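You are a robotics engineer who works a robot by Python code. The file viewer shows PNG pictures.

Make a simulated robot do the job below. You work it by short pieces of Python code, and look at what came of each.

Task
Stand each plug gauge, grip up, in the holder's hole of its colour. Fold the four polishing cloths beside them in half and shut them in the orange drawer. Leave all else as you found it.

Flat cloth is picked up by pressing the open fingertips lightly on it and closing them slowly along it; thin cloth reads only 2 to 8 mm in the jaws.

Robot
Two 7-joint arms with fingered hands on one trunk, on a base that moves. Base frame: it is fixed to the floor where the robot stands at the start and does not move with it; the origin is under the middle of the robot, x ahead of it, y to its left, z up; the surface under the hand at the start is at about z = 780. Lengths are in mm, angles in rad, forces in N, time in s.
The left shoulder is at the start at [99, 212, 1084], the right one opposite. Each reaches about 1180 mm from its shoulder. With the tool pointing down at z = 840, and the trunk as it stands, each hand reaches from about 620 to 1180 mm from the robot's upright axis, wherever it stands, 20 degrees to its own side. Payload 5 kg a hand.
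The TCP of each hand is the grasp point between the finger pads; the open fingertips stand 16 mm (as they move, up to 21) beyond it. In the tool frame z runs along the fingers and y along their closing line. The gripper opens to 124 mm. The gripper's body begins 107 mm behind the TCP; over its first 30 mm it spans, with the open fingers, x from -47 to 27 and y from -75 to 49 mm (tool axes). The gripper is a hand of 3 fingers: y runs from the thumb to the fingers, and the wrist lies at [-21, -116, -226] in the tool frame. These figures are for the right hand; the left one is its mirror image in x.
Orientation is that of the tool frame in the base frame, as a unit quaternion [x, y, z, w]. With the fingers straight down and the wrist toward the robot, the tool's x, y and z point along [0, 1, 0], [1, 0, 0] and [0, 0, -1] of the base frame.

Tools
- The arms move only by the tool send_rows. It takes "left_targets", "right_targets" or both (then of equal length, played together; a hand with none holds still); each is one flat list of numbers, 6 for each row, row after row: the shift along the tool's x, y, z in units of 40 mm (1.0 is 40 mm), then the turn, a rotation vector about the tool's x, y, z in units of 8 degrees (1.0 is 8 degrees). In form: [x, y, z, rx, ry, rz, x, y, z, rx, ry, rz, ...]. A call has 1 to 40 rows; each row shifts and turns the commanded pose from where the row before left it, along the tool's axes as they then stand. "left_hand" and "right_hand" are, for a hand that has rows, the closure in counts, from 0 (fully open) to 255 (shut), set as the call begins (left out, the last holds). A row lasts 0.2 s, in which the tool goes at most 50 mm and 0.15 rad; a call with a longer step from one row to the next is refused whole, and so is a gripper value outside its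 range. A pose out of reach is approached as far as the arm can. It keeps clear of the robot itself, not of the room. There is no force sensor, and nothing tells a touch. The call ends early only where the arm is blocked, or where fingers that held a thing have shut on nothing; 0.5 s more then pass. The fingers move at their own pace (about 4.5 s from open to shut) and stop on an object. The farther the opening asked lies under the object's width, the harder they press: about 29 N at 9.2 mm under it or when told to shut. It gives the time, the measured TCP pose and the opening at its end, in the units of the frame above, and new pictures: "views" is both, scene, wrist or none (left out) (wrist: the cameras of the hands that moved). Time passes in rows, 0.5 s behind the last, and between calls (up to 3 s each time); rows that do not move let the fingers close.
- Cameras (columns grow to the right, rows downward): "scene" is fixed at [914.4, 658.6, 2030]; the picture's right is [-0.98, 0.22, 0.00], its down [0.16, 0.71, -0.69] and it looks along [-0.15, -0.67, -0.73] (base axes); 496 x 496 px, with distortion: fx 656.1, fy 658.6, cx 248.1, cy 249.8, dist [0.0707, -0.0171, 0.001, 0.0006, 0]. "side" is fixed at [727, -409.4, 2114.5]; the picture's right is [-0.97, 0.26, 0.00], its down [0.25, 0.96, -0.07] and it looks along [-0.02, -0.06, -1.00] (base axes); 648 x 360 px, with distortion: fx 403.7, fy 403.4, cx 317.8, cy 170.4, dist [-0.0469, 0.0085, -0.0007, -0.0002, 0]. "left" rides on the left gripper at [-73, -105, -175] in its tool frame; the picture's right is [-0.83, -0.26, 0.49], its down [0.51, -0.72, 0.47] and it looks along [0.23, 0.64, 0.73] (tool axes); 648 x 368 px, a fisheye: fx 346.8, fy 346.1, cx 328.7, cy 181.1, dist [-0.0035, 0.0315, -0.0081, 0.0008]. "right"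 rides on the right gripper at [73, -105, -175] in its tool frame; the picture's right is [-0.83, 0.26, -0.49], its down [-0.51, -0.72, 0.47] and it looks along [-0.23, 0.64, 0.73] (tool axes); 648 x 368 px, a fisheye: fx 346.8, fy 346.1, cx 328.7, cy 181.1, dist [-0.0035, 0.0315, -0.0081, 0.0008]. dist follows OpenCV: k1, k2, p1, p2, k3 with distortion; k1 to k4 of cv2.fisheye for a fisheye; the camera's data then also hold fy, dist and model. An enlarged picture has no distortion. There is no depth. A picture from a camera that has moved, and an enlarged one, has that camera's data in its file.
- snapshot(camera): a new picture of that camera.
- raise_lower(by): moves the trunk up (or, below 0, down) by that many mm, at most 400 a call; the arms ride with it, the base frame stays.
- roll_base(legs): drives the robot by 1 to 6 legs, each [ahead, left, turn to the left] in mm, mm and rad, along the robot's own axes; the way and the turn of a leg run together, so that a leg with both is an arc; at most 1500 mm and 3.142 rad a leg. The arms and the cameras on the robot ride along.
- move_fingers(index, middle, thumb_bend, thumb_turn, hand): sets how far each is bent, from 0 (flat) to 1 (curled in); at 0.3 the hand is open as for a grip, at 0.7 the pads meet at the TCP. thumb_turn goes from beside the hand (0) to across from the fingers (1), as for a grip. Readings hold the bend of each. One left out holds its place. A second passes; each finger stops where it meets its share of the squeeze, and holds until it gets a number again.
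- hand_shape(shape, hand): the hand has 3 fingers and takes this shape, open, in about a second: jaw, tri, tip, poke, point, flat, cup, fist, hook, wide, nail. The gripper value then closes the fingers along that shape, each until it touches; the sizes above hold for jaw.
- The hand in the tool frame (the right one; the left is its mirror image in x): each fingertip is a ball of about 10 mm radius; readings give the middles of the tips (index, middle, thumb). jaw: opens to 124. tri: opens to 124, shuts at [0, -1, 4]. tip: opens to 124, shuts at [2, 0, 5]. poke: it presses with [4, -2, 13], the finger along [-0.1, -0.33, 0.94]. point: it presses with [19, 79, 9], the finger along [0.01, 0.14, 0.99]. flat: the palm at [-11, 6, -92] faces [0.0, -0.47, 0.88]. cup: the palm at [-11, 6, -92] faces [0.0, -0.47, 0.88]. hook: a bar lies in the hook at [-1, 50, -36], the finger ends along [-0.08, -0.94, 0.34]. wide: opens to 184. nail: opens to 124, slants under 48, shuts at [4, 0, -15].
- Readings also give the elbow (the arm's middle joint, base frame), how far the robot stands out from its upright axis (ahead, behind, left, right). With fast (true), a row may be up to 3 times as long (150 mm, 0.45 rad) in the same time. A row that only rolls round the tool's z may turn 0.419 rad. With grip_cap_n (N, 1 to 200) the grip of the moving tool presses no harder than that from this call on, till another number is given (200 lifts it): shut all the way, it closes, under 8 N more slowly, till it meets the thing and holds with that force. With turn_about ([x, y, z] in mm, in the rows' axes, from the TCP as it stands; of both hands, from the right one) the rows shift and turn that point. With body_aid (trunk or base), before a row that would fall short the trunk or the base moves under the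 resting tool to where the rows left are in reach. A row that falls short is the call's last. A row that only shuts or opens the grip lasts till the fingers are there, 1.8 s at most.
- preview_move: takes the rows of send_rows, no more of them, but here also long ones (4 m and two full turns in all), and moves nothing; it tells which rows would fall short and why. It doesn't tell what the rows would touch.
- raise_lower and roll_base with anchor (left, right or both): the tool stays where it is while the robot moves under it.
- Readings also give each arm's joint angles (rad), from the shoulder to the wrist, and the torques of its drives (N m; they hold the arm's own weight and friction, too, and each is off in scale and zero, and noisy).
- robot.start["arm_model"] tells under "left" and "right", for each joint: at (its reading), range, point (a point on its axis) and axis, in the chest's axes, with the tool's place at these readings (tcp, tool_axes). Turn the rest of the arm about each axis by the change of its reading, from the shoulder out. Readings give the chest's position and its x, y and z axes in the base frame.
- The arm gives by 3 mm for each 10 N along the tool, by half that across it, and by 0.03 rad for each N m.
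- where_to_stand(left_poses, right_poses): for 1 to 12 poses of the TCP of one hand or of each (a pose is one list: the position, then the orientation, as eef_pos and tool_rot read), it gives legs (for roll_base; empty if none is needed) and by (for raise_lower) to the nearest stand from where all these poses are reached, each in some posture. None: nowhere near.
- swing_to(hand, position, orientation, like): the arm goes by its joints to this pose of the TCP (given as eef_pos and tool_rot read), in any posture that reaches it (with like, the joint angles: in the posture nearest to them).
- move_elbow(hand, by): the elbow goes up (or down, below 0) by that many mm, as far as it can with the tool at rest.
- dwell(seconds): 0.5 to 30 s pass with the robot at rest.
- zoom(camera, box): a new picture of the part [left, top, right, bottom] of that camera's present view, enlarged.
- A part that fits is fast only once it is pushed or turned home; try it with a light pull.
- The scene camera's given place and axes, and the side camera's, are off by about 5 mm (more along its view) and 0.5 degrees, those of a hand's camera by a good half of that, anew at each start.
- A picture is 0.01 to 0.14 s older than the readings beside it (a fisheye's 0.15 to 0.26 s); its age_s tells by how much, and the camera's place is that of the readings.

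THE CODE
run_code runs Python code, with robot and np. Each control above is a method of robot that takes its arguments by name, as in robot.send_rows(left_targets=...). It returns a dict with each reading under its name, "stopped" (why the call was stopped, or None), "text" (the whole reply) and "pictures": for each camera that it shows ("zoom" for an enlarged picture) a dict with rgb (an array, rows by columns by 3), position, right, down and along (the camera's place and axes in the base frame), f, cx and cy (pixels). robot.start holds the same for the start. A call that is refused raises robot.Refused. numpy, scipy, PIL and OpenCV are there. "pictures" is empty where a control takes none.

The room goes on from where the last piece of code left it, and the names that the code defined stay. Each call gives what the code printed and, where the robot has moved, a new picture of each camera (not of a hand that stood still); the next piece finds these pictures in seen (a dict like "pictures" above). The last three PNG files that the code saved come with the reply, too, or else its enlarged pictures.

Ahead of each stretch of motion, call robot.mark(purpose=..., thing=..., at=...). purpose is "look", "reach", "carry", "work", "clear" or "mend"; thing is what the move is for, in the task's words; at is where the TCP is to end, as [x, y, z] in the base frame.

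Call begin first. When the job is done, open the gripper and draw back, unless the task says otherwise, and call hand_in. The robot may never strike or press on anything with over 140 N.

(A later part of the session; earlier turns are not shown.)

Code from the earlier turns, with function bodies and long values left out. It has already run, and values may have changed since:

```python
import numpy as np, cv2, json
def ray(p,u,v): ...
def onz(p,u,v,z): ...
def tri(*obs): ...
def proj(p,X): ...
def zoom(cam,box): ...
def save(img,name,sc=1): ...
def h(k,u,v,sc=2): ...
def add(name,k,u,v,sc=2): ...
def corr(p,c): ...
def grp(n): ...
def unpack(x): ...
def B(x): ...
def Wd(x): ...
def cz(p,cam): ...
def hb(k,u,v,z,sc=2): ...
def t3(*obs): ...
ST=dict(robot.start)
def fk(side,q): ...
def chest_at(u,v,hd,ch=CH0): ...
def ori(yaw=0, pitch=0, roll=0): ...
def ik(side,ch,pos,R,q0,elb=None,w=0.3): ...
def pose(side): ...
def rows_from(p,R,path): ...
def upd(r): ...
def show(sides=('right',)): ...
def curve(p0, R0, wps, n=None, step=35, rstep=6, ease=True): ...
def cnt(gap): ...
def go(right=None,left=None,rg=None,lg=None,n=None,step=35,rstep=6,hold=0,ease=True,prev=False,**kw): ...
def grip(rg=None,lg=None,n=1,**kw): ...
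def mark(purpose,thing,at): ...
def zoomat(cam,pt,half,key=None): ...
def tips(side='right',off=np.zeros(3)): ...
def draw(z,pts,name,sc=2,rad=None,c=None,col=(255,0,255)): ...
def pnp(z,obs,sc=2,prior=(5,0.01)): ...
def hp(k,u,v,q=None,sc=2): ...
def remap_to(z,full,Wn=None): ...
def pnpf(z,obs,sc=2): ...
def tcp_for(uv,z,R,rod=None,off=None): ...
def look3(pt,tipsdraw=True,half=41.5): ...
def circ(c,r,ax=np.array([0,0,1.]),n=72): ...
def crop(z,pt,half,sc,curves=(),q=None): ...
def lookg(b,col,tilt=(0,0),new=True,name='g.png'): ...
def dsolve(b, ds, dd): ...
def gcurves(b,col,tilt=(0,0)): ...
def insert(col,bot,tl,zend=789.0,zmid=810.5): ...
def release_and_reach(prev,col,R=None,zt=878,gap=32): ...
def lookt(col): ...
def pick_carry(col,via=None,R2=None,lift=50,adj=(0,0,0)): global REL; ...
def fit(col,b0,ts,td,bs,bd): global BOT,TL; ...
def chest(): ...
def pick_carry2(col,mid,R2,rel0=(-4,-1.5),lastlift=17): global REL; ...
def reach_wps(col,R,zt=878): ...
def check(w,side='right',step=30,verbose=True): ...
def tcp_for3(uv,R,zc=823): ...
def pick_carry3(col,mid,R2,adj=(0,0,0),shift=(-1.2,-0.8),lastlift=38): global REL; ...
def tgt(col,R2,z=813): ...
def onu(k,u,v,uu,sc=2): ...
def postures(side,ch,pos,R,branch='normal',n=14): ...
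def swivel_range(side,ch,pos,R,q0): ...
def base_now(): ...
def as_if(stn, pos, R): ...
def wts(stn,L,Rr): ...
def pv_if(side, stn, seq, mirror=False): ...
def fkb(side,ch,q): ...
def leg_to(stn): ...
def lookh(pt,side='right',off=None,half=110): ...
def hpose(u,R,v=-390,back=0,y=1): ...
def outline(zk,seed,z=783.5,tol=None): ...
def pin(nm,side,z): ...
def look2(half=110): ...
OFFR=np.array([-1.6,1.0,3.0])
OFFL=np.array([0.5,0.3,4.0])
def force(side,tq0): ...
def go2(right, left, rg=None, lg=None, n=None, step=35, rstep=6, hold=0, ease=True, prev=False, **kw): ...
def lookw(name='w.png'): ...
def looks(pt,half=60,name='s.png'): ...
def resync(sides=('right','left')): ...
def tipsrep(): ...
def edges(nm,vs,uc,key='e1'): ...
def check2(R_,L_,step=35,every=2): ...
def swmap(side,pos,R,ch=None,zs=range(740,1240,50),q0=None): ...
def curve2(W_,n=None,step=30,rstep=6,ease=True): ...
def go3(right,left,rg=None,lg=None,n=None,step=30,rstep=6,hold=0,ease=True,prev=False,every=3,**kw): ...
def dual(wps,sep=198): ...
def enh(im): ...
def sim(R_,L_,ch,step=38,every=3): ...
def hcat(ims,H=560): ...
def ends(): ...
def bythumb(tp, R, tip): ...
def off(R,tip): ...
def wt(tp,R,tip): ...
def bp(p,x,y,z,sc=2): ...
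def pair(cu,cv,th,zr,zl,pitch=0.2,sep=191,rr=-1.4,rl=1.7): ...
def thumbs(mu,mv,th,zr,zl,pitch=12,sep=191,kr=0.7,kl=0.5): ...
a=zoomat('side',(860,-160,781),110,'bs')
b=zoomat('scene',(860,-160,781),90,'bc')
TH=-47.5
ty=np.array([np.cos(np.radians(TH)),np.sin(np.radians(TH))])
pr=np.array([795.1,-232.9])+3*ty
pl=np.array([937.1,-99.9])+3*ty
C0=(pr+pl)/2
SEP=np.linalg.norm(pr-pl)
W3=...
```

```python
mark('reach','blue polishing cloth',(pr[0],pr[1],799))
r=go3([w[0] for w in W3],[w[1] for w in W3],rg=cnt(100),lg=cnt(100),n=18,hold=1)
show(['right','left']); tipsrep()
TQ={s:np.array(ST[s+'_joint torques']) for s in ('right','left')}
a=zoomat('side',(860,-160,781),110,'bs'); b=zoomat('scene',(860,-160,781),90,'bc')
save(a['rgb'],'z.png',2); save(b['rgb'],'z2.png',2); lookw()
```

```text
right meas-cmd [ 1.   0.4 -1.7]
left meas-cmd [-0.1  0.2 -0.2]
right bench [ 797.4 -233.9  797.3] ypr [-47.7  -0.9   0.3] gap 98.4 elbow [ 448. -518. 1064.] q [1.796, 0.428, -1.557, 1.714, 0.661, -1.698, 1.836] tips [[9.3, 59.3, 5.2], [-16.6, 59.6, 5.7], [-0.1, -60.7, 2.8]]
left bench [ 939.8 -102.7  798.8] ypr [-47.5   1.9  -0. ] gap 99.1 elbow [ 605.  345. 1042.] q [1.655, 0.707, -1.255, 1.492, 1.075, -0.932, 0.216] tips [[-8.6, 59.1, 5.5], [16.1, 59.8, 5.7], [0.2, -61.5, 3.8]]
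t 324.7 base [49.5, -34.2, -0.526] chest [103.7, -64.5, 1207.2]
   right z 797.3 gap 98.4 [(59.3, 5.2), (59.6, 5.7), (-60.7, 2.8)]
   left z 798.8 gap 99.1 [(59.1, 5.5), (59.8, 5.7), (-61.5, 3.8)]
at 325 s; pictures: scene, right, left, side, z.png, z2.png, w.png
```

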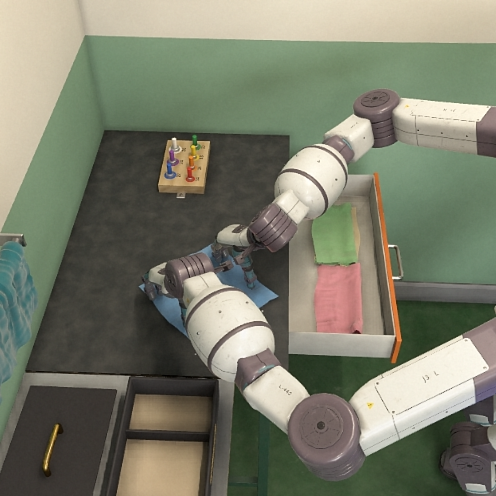

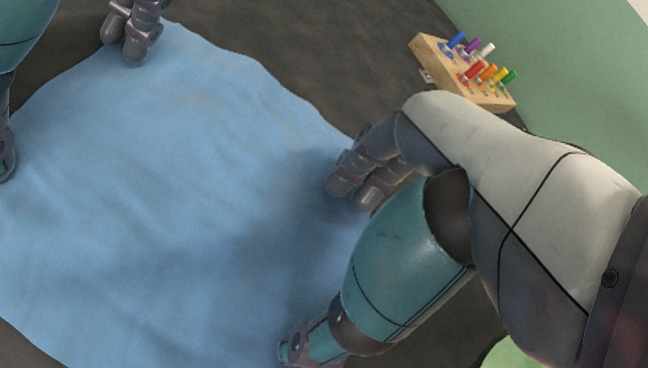

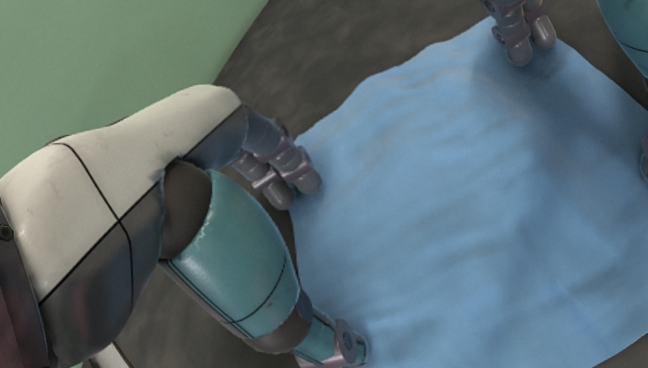

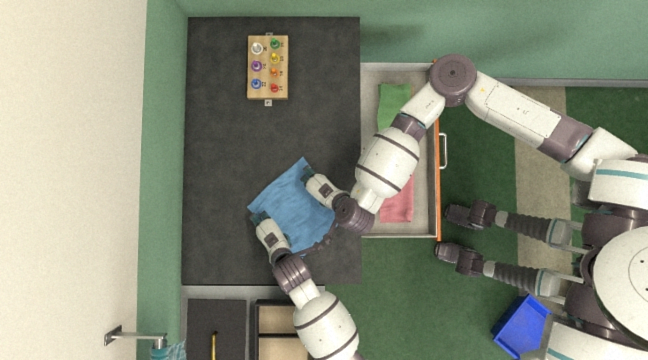

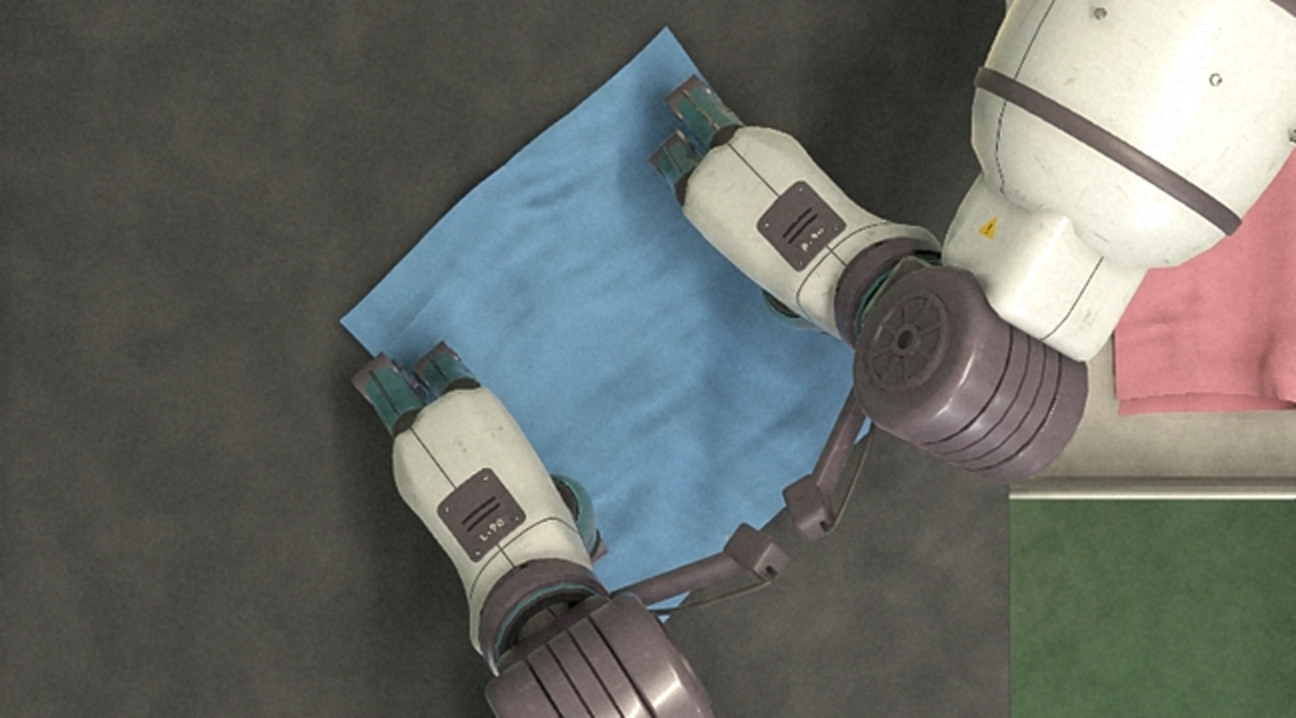

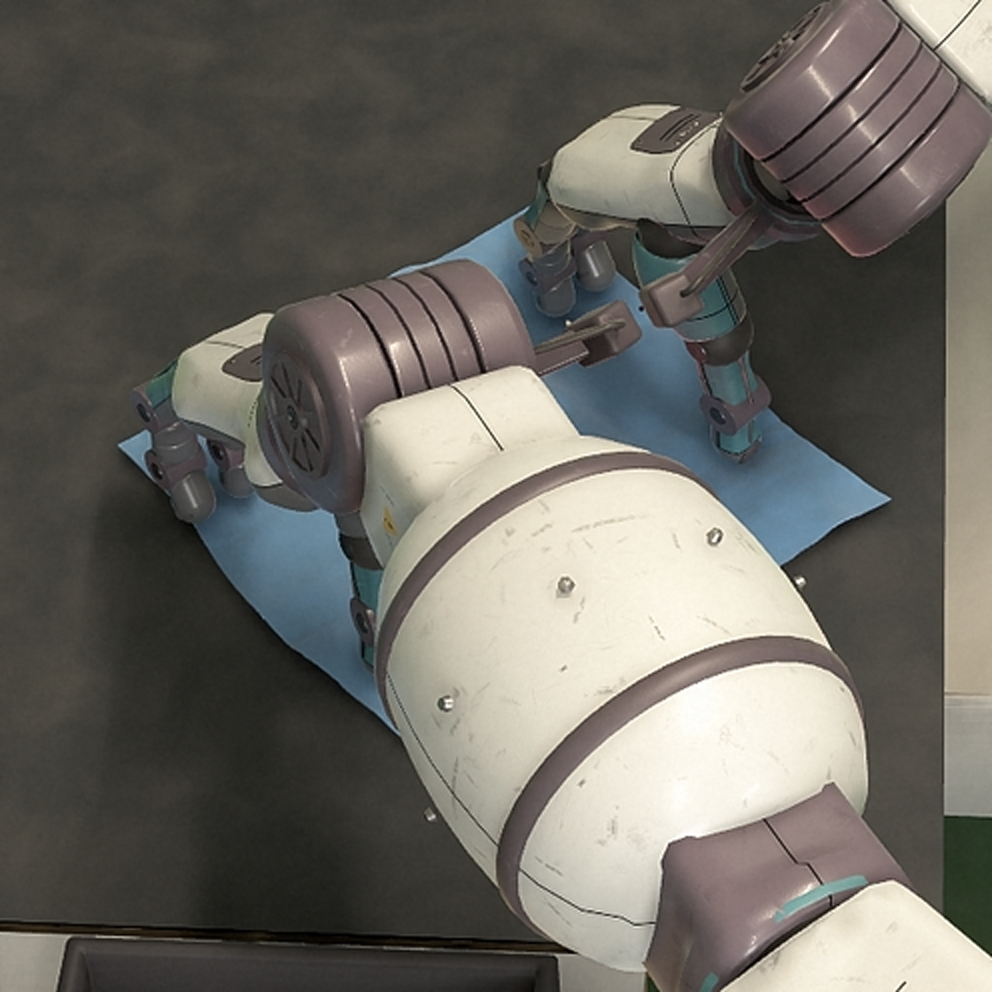

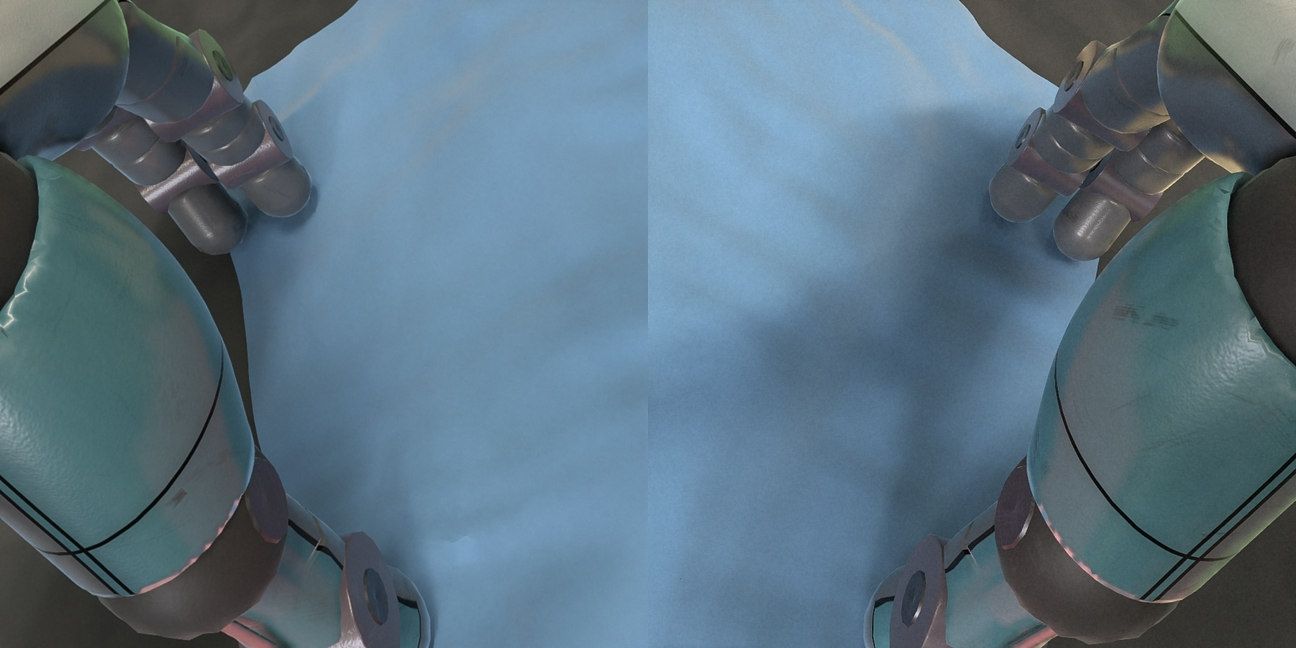

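```python
tx=np.array([-ty[1],ty[0]])
pl2=pl-4.5*tx; pr2=pr-0.5*tx
R=[(np.array([*pr2,797.5]),ori(TH,0.7,-1.6)),(np.array([*pr2,794.3]),ori(TH,0.7,-1.6))]
L=[(np.array([*pl2,797.5]),ori(TH,0.7,1.5)),(np.array([*pl2,792.6]),ori(TH,0.7,1.5))]
r=go3(R,L,n=3,hold=1)
show(['right','left']); tipsrep()
for s in ('right','left'): print(force(s,TQ[s]))
```

```text
right meas-cmd [0.5 0.2 0.6]
left meas-cmd [-0.1  0.5  0.3]
right bench [ 797.3 -235.3  794.9] ypr [-47.6  -1.1   0.8] gap 100.8 elbow [ 448. -517. 1062.] q [1.794, 0.426, -1.562, 1.71, 0.651, -1.7, 1.834] tips [[9.3, 59.3, 5.2], [-16.6, 59.6, 5.7], [0.2, -61.9, 3.8]]
left bench [ 935.7 -104.7  792.9] ypr [-47.4   1.7   0.4] gap 98.3 elbow [ 603.  347. 1037.] q [1.641, 0.709, -1.253, 1.499, 1.066, -0.918, 0.225] tips [[-8.6, 59.1, 5.5], [15.2, 60.7, 4.6], [-0.1, -61.5, 2.8]]
t 326.3 base [49.5, -34.2, -0.528] chest [102.9, -64.4, 1207.3]
   right z 794.9 gap 100.8 [(59.3, 5.2), (59.6, 5.7), (-61.9, 3.8)]
   left z 792.9 gap 98.3 [(59.1, 5.5), (60.7, 4.6), (-61.5, 2.8)]
[1.8 0.7 4.1]
[ 0.6 -1.3  0.3]
at 326 s; pictures: scene, left, side
```

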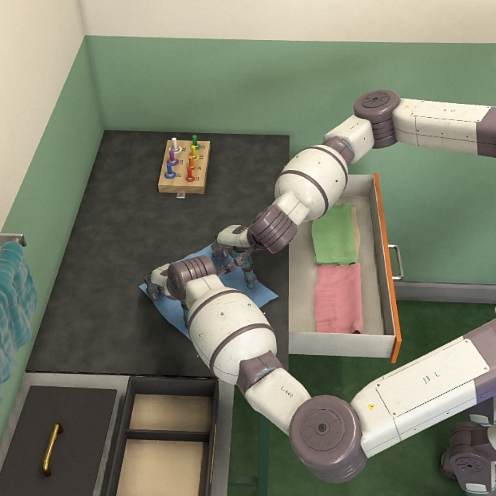

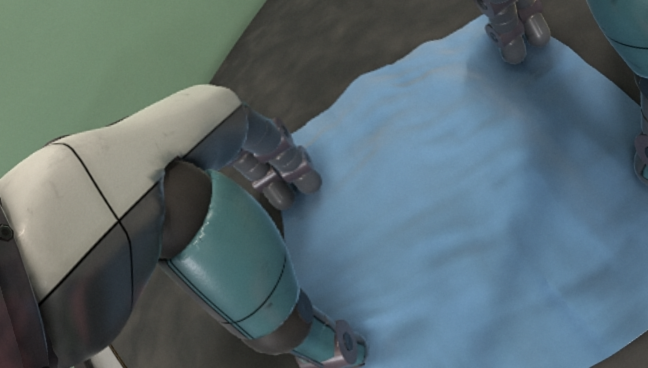

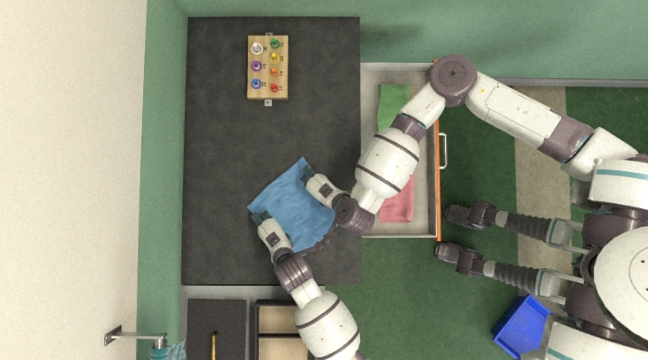

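```python
mark('work','blue polishing cloth',(pr2[0],pr2[1],794))
R=[(np.array([*pr2,794.6]),ori(TH,0.6,-1.6))]
L=[(np.array([*pl2,791.2]),ori(TH,0.7,1.5))]
r=go3(R,L,rg=cnt(44),lg=cnt(44),n=1,hold=11)
show(['right','left']); tipsrep()
a=zoomat('side',(860,-160,781),110,'bs'); b=zoomat('scene',(860,-160,781),90,'bc')
save(a['rgb'],'z.png',2); save(b['rgb'],'z2.png',2); lookw()
```

```text
right meas-cmd [ 0.7 -0.2  0.6]
left meas-cmd [ 0.5 -1.1  1.5]
right bench [ 797.5 -235.6  795.2] ypr [-47.7  -1.1   0.8] gap 18.1 elbow [ 448. -518. 1062.] q [1.794, 0.426, -1.56, 1.71, 0.651, -1.7, 1.834] tips [[9.5, 13.3, 4.3], [-15.1, 16.5, 4.4], [0.9, -19.8, 3.0]]
left bench [ 936.3 -106.3  792.7] ypr [-47.4   1.8   1. ] gap 16.8 elbow [ 603.  347. 1036.] q [1.637, 0.71, -1.251, 1.503, 1.058, -0.908, 0.227] tips [[-7.4, 11.9, 3.1], [15.0, 16.4, 4.5], [-1.2, -17.8, 1.9]]
t 328.9 base [49.5, -34.2, -0.528] chest [102.7, -64.6, 1207.3]
   right z 795.2 gap 18.1 [(13.3, 4.3), (16.5, 4.4), (-19.8, 3.0)]
   left z 792.7 gap 16.8 [(11.9, 3.1), (16.4, 4.5), (-17.8, 1.9)]
at 329 s; pictures: scene, right, left, side, z.png, z2.png, w.png
```

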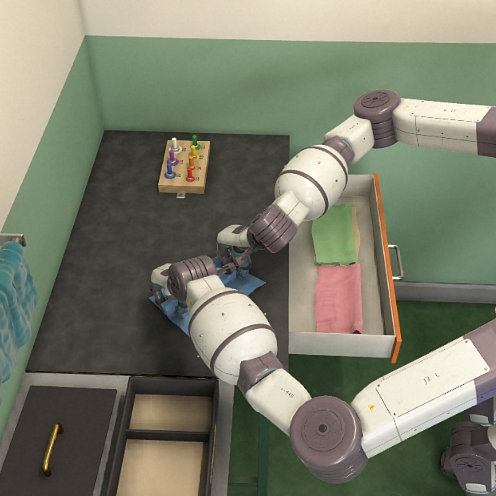

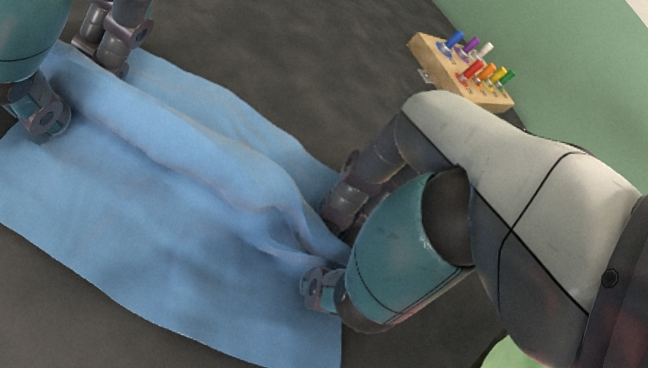

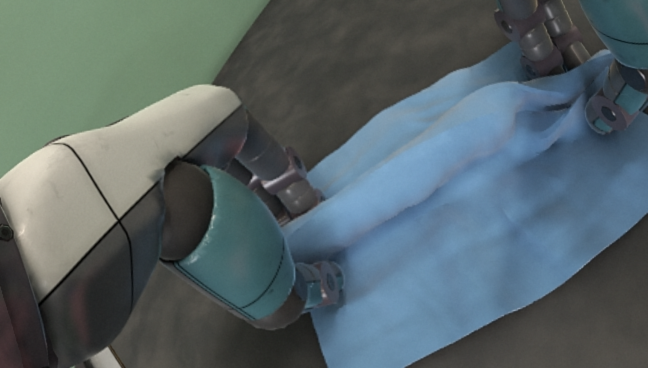

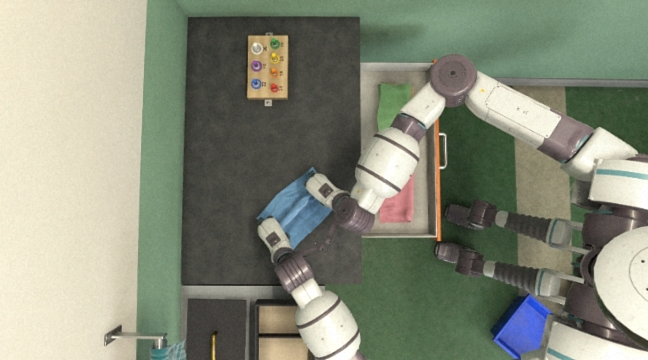

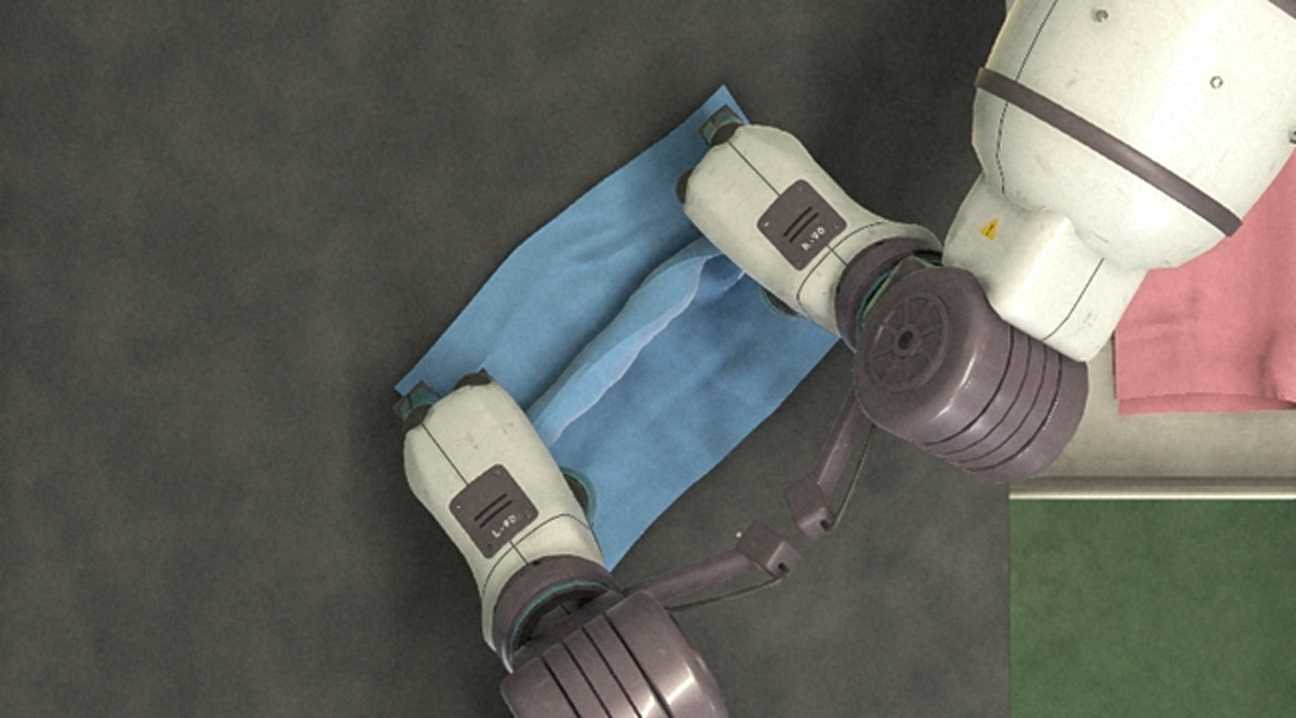

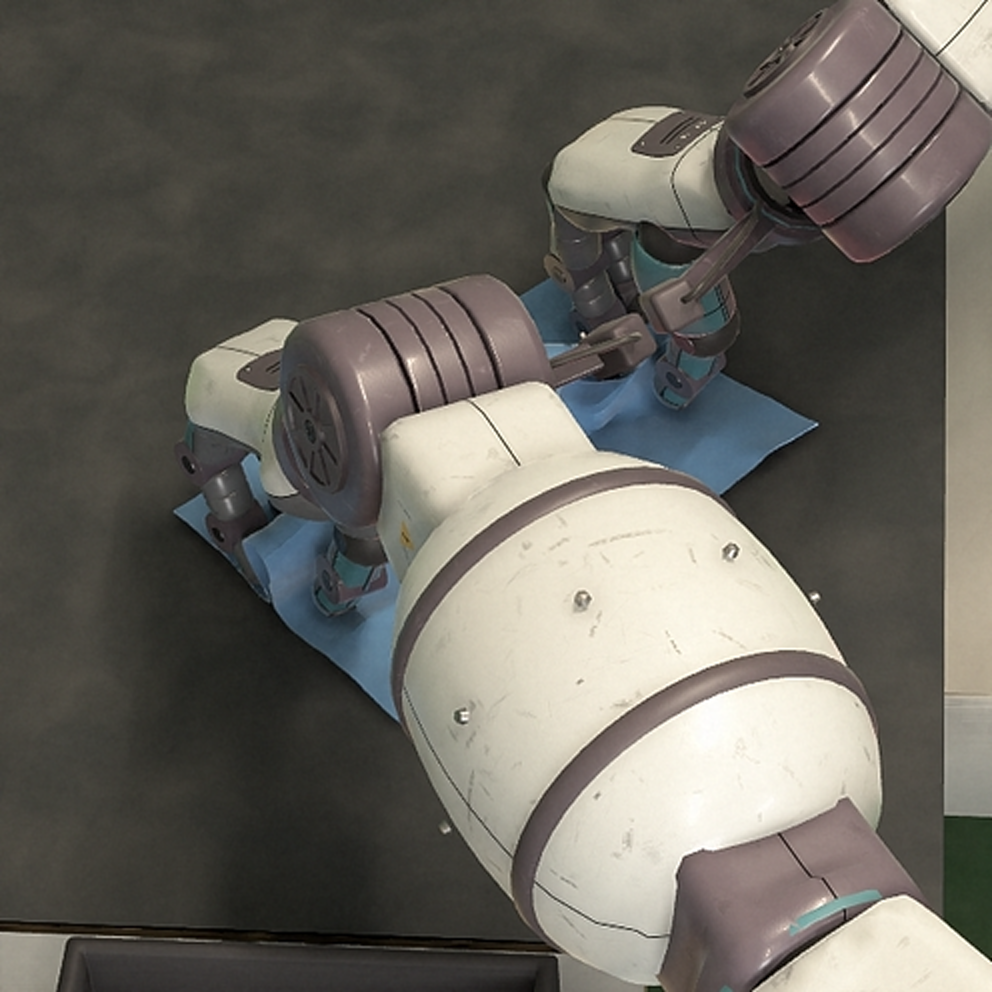

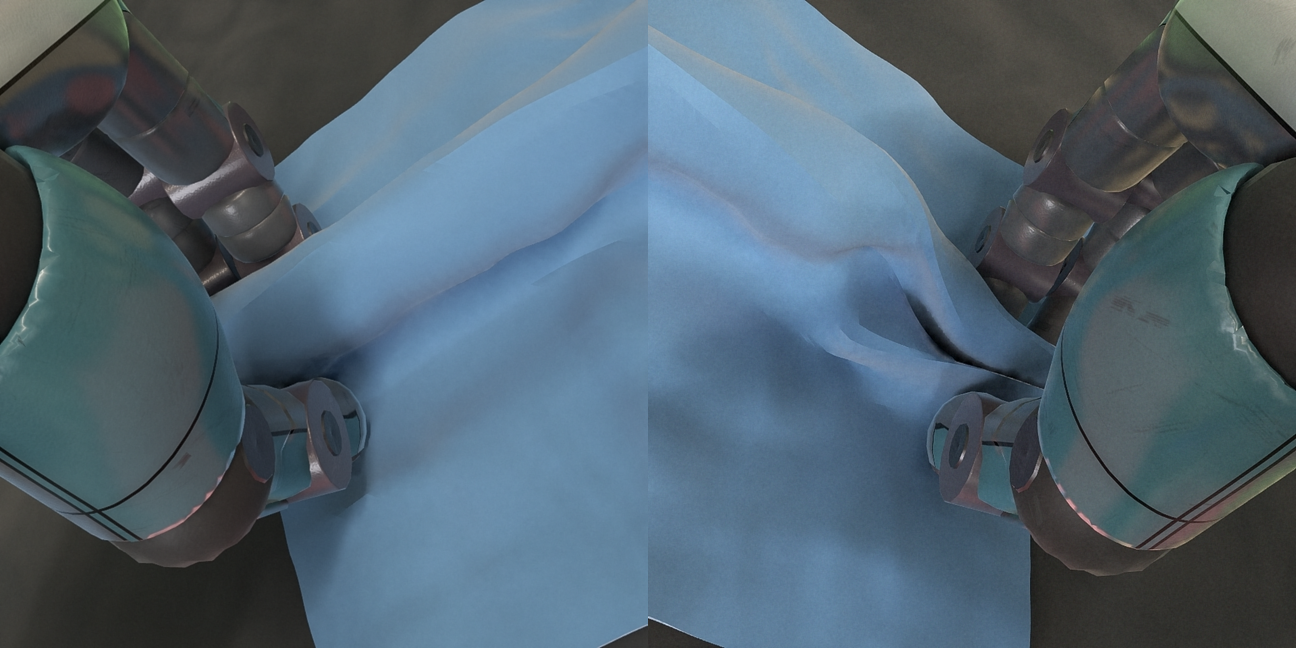

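```python
b=robot.zoom(camera='left',box=[460,30,648,170])['pictures']['zoom']['rgb']
c=robot.zoom(camera='right',box=[200,150,400,330])['pictures']['zoom']['rgb']
d=robot.zoom(camera='scene',box=[205,240,270,300])['pictures']['zoom']['rgb']
hcat([b,c,d],560).save('z.png')
```

```text
at 329 s; pictures: z.png
```

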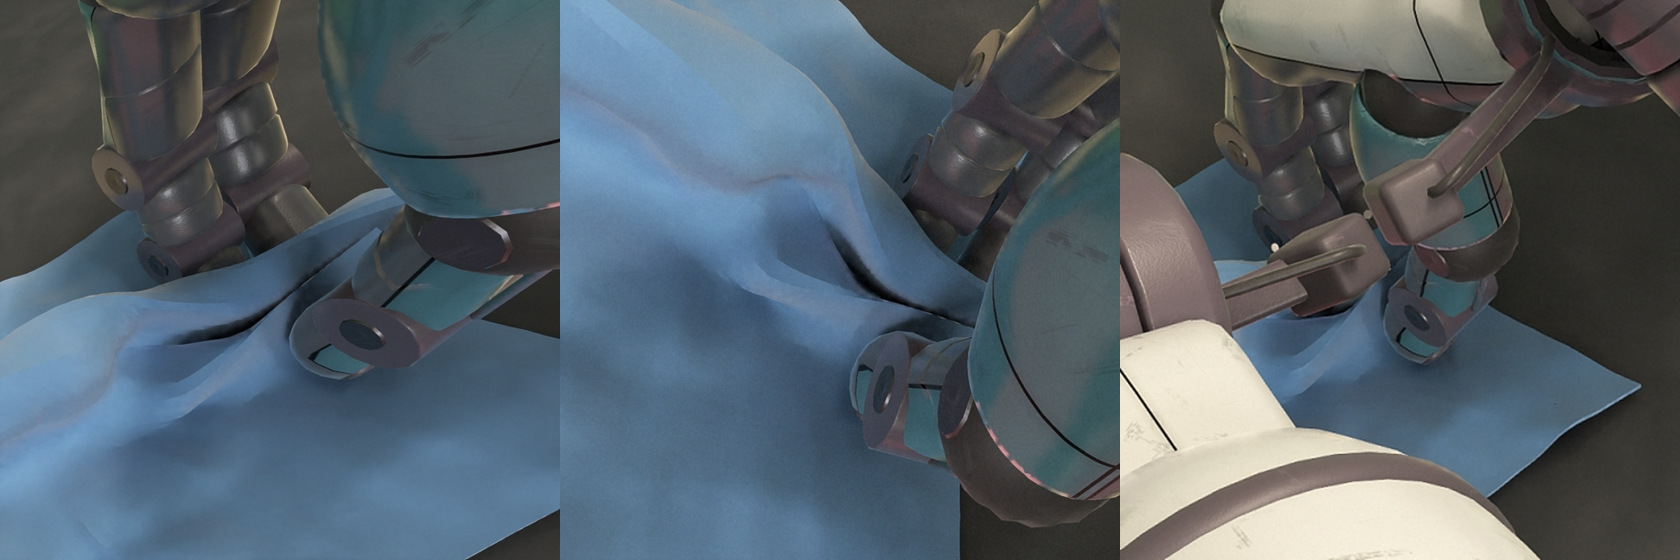

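```python
mark('mend','blue polishing cloth',(pr2[0],pr2[1],794))
R=[(np.array([*pr2,794.8]),ori(TH,0.6,-1.6))]
L=[(np.array([*pl2,794.6]),ori(TH,0.4,1.5))]
r=go3(R,L,rg=cnt(72),lg=255,n=2,hold=6)
show(['right','left']); tipsrep()
lookw()
b=robot.zoom(camera='left',box=[420,10,648,190])['pictures']['zoom']['rgb']
d=robot.zoom(camera='scene',box=[205,240,270,300])['pictures']['zoom']['rgb']
hcat([b,d],560).save('z.png')
```

```text
right meas-cmd [ 1.5 -0.7  0.4]
left meas-cmd [-0.3  0.2 -0.9]
right bench [ 798.2 -236.2  795.2] ypr [-47.8  -1.1   0.5] gap 76.2 elbow [ 448. -518. 1063.] q [1.794, 0.426, -1.559, 1.709, 0.656, -1.698, 1.833] tips [[8.7, 47.4, 4.8], [-16.7, 46.5, 5.3], [-0.1, -51.3, 4.9]]
left bench [ 935.5 -104.9  793.7] ypr [-47.4   1.7   0.4] gap 0.0 elbow [ 604.  346. 1037.] q [1.641, 0.709, -1.251, 1.501, 1.065, -0.922, 0.223] tips [[-9.7, 3.8, 4.5], [15.9, 3.9, 3.9], [2.3, -10.3, 2.7]]
t 331.0 base [49.5, -34.3, -0.528] chest [103.2, -64.6, 1207.2]
   right z 795.2 gap 76.2 [(47.4, 4.8), (46.5, 5.3), (-51.3, 4.9)]
   left z 793.7 gap 0.0 [(3.8, 4.5), (3.9, 3.9), (-10.3, 2.7)]
at 331 s; pictures: scene, right, left, side, w.png, z.png
```

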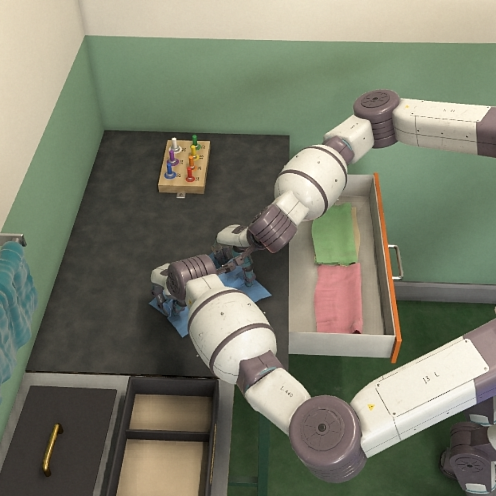

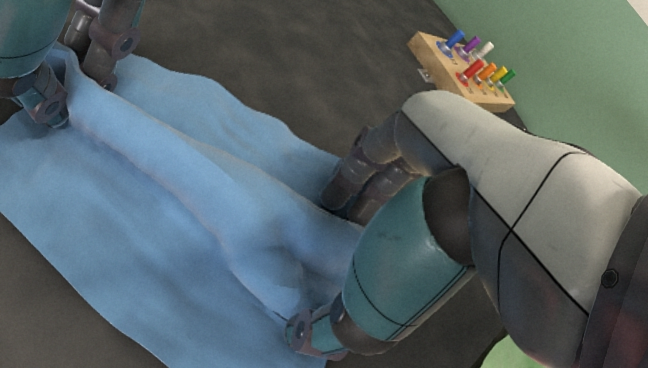

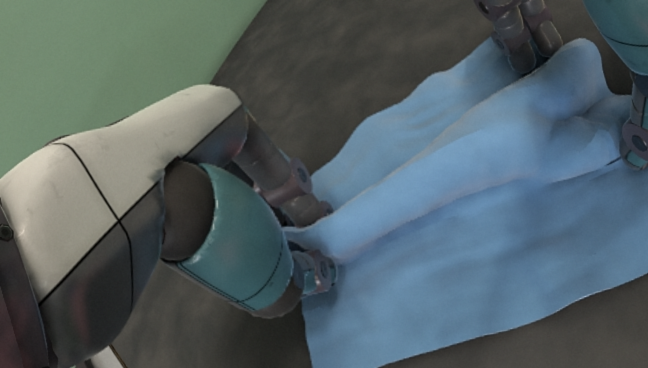

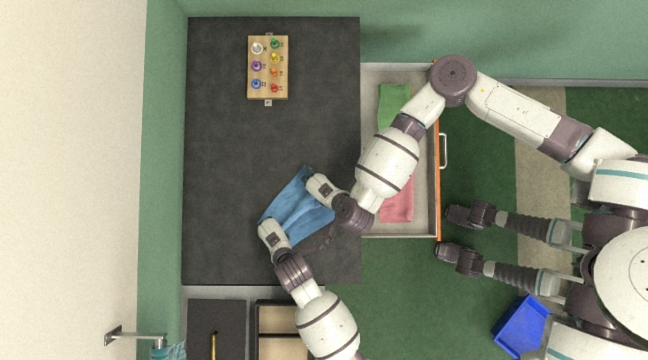

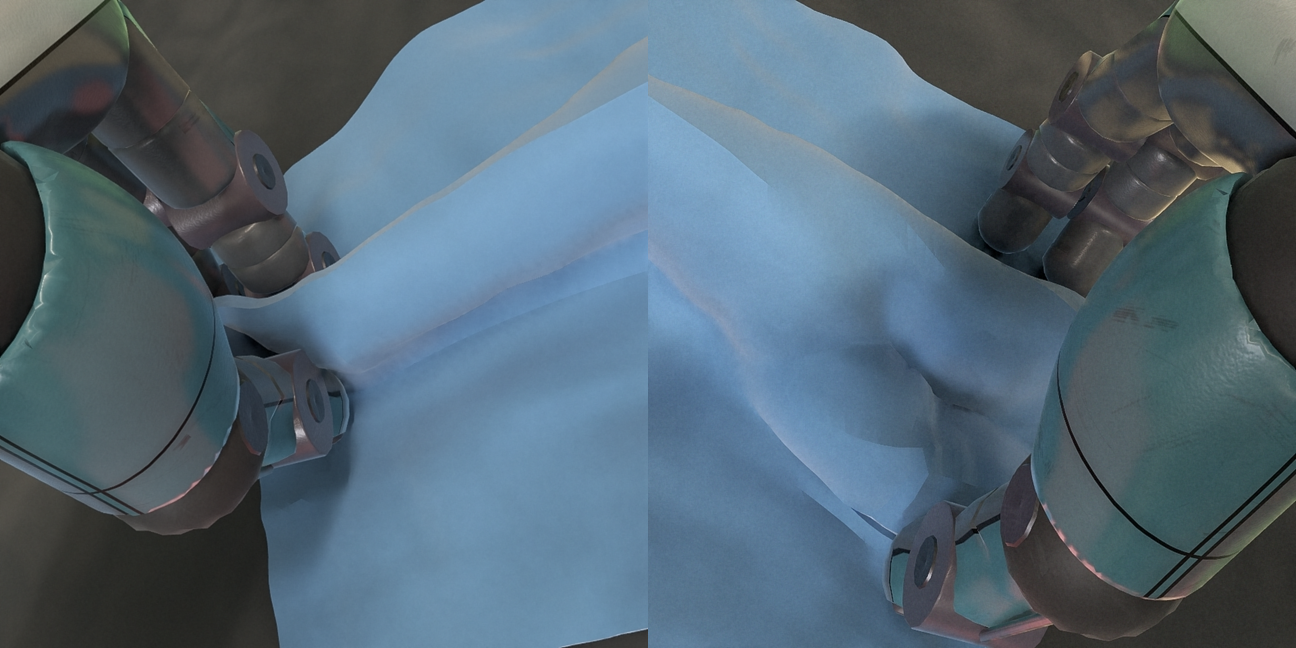

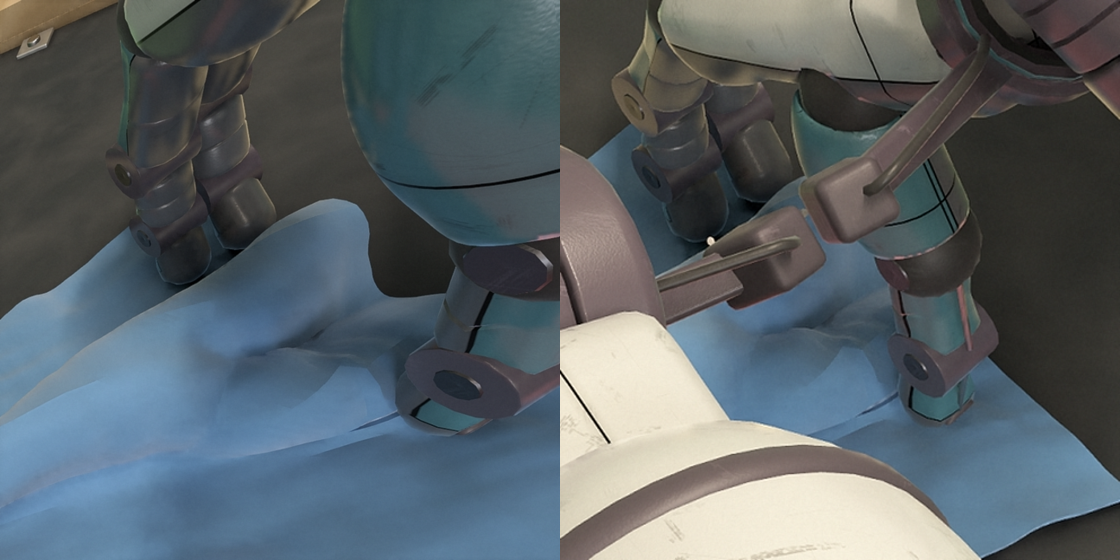

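```python
a=zoomat('side',(830,-200,781),80,'bs'); b=zoomat('scene',(800,-230,781),55,'bc')
save(a['rgb'],'z.png',2); save(b['rgb'],'z2.png',2)
for s in ('right','left'):
    p,R_=pose(s)
    print(s,[np.round(B(p+R_@np.array(t)),1) for t in ST[s+'_fingertips']])
```

```text
right [array([ 836.5, -265.5,  790.6]), array([ 817. , -281.9,  790.6]), array([ 763.7, -198.3,  789.9])]
left [array([ 931.1, -114.2,  788.9]), array([950. , -97. , 790.3]), array([930.3, -95.8, 791. ])]
at 331 s; pictures: z.png, z2.png
```

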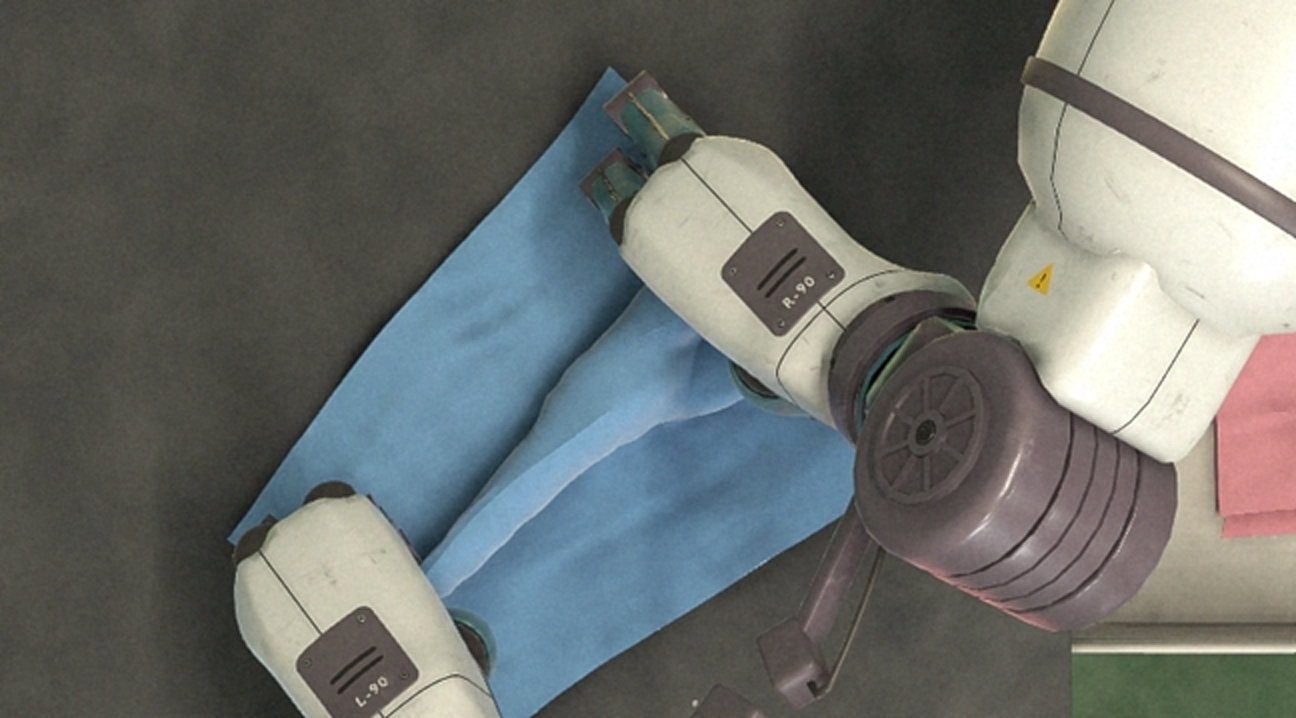

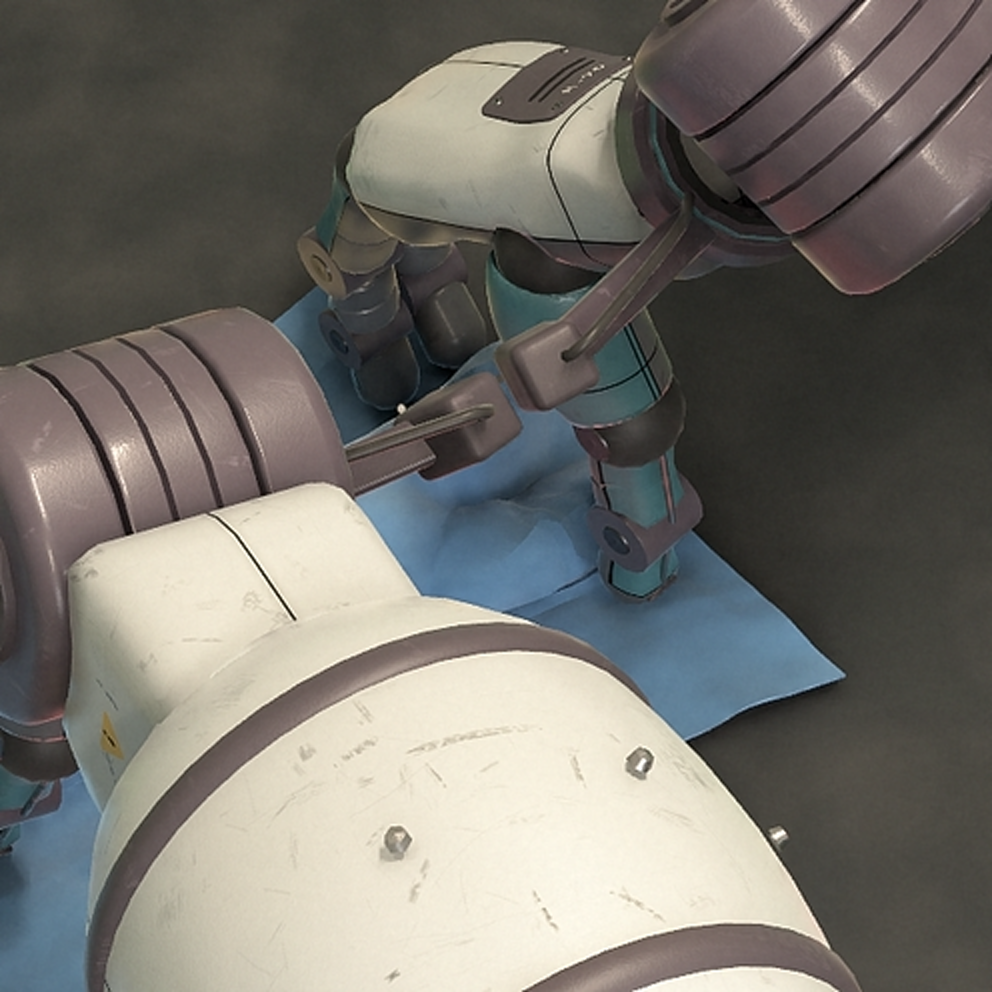

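```python
def loc(P): 
    d=np.array(P[:2])-np.array([796.5,-234.5]); return np.round([d@ty,d@tx],1)
for nm,k,(x,y) in [('farR','bs',(610,67)),('far1','bs',(540,158)),('far2','bs',(385,328)),('farL','bs',(229,539)),('near1','bs',(850,513)),('near2','bs',(700,603)),('near3','bs',(533,715)),('nearR','bc',(846,677)),('near4','bc',(750,709)),('edgeR','bc',(700,535))]:
    print(nm,loc(hb(k,x,y,782)))
for s in ('right','left'):
    p,R_=pose(s)
    print(s,[loc(B(p+R_@np.array(t))+(OFFR if s=='right' else OFFL)) for t in ST[s+'_fingertips']])
```

```text
farR [ 95.8 -20.7]
far1 [87.6 25.5]
far2 [ 78.9 118.7]
farL [ 58.2 222.4]
near1 [-104.1   29.8]
near2 [-89.7  99.1]
near3 [-77.2 179.1]
nearR [-114.8  -25.6]
near4 [-106.5    1.9]
edgeR [-49.7 -28.4]
right [array([48.,  8.]), array([ 47. , -17.4]), array([-50.7,  -0.3])]
left [array([  2.4, 181. ]), array([  2.4, 206.6]), array([-11.8, 193. ])]
at 331 s; pictures: none, as the robot has not moved
```

```python
print(cnt(72),cnt(44),cnt(100),cnt(48))
pr3=pr2-26*ty+2*tx
mark('work','blue polishing cloth',(pr3[0],pr3[1],794))
R=[(np.array([*pr3,794.2]),ori(TH-2,0.3,-1.6))]
L=[(np.array([*pl2,794.6]),ori(TH-2,0.4,1.5))]
r=go3(R,L,rg=cnt(44),n=6,ease=False,hold=1)
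show(['right','left']); tipsrep()
lookw()
b=robot.zoom(camera='left',box=[420,10,648,190])['pictures']['zoom']['rgb']
d=robot.zoom(camera='scene',box=[205,240,270,300])['pictures']['zoom']['rgb']
hcat([b,d],560).save('z.png')
```

```text
107 165 49 156
right meas-cmd [ 2.4 -1.4  1.3]
left meas-cmd [-0.3 -0.  -1.1]
right bench [ 783.1 -216.3  795.5] ypr [-49.5  -1.1   0.3] gap 73.1 elbow [ 452. -508. 1055.] q [1.777, 0.403, -1.548, 1.735, 0.656, -1.758, 1.881] tips [[7.8, 46.0, 5.9], [-16.7, 46.5, 5.3], [-0.4, -46.3, 3.8]]
left bench [ 935.5 -105.2  793.5] ypr [-49.2   1.7   0.4] gap 0.0 elbow [ 604.  346. 1037.] q [1.641, 0.709, -1.25, 1.492, 1.093, -0.915, 0.178] tips [[-8.6, 3.4, 5.2], [16.4, 2.8, 3.8], [3.3, -11.6, 3.7]]
t 333.0 base [49.5, -34.2, -0.526] chest [103.2, -64.7, 1207.2]
   right z 795.5 gap 73.1 [(46.0, 5.9), (46.5, 5.3), (-46.3, 3.8)]
   left z 793.5 gap 0.0 [(3.4, 5.2), (2.8, 3.8), (-11.6, 3.7)]
at 333 s; pictures: scene, right, side, w.png, z.png
```

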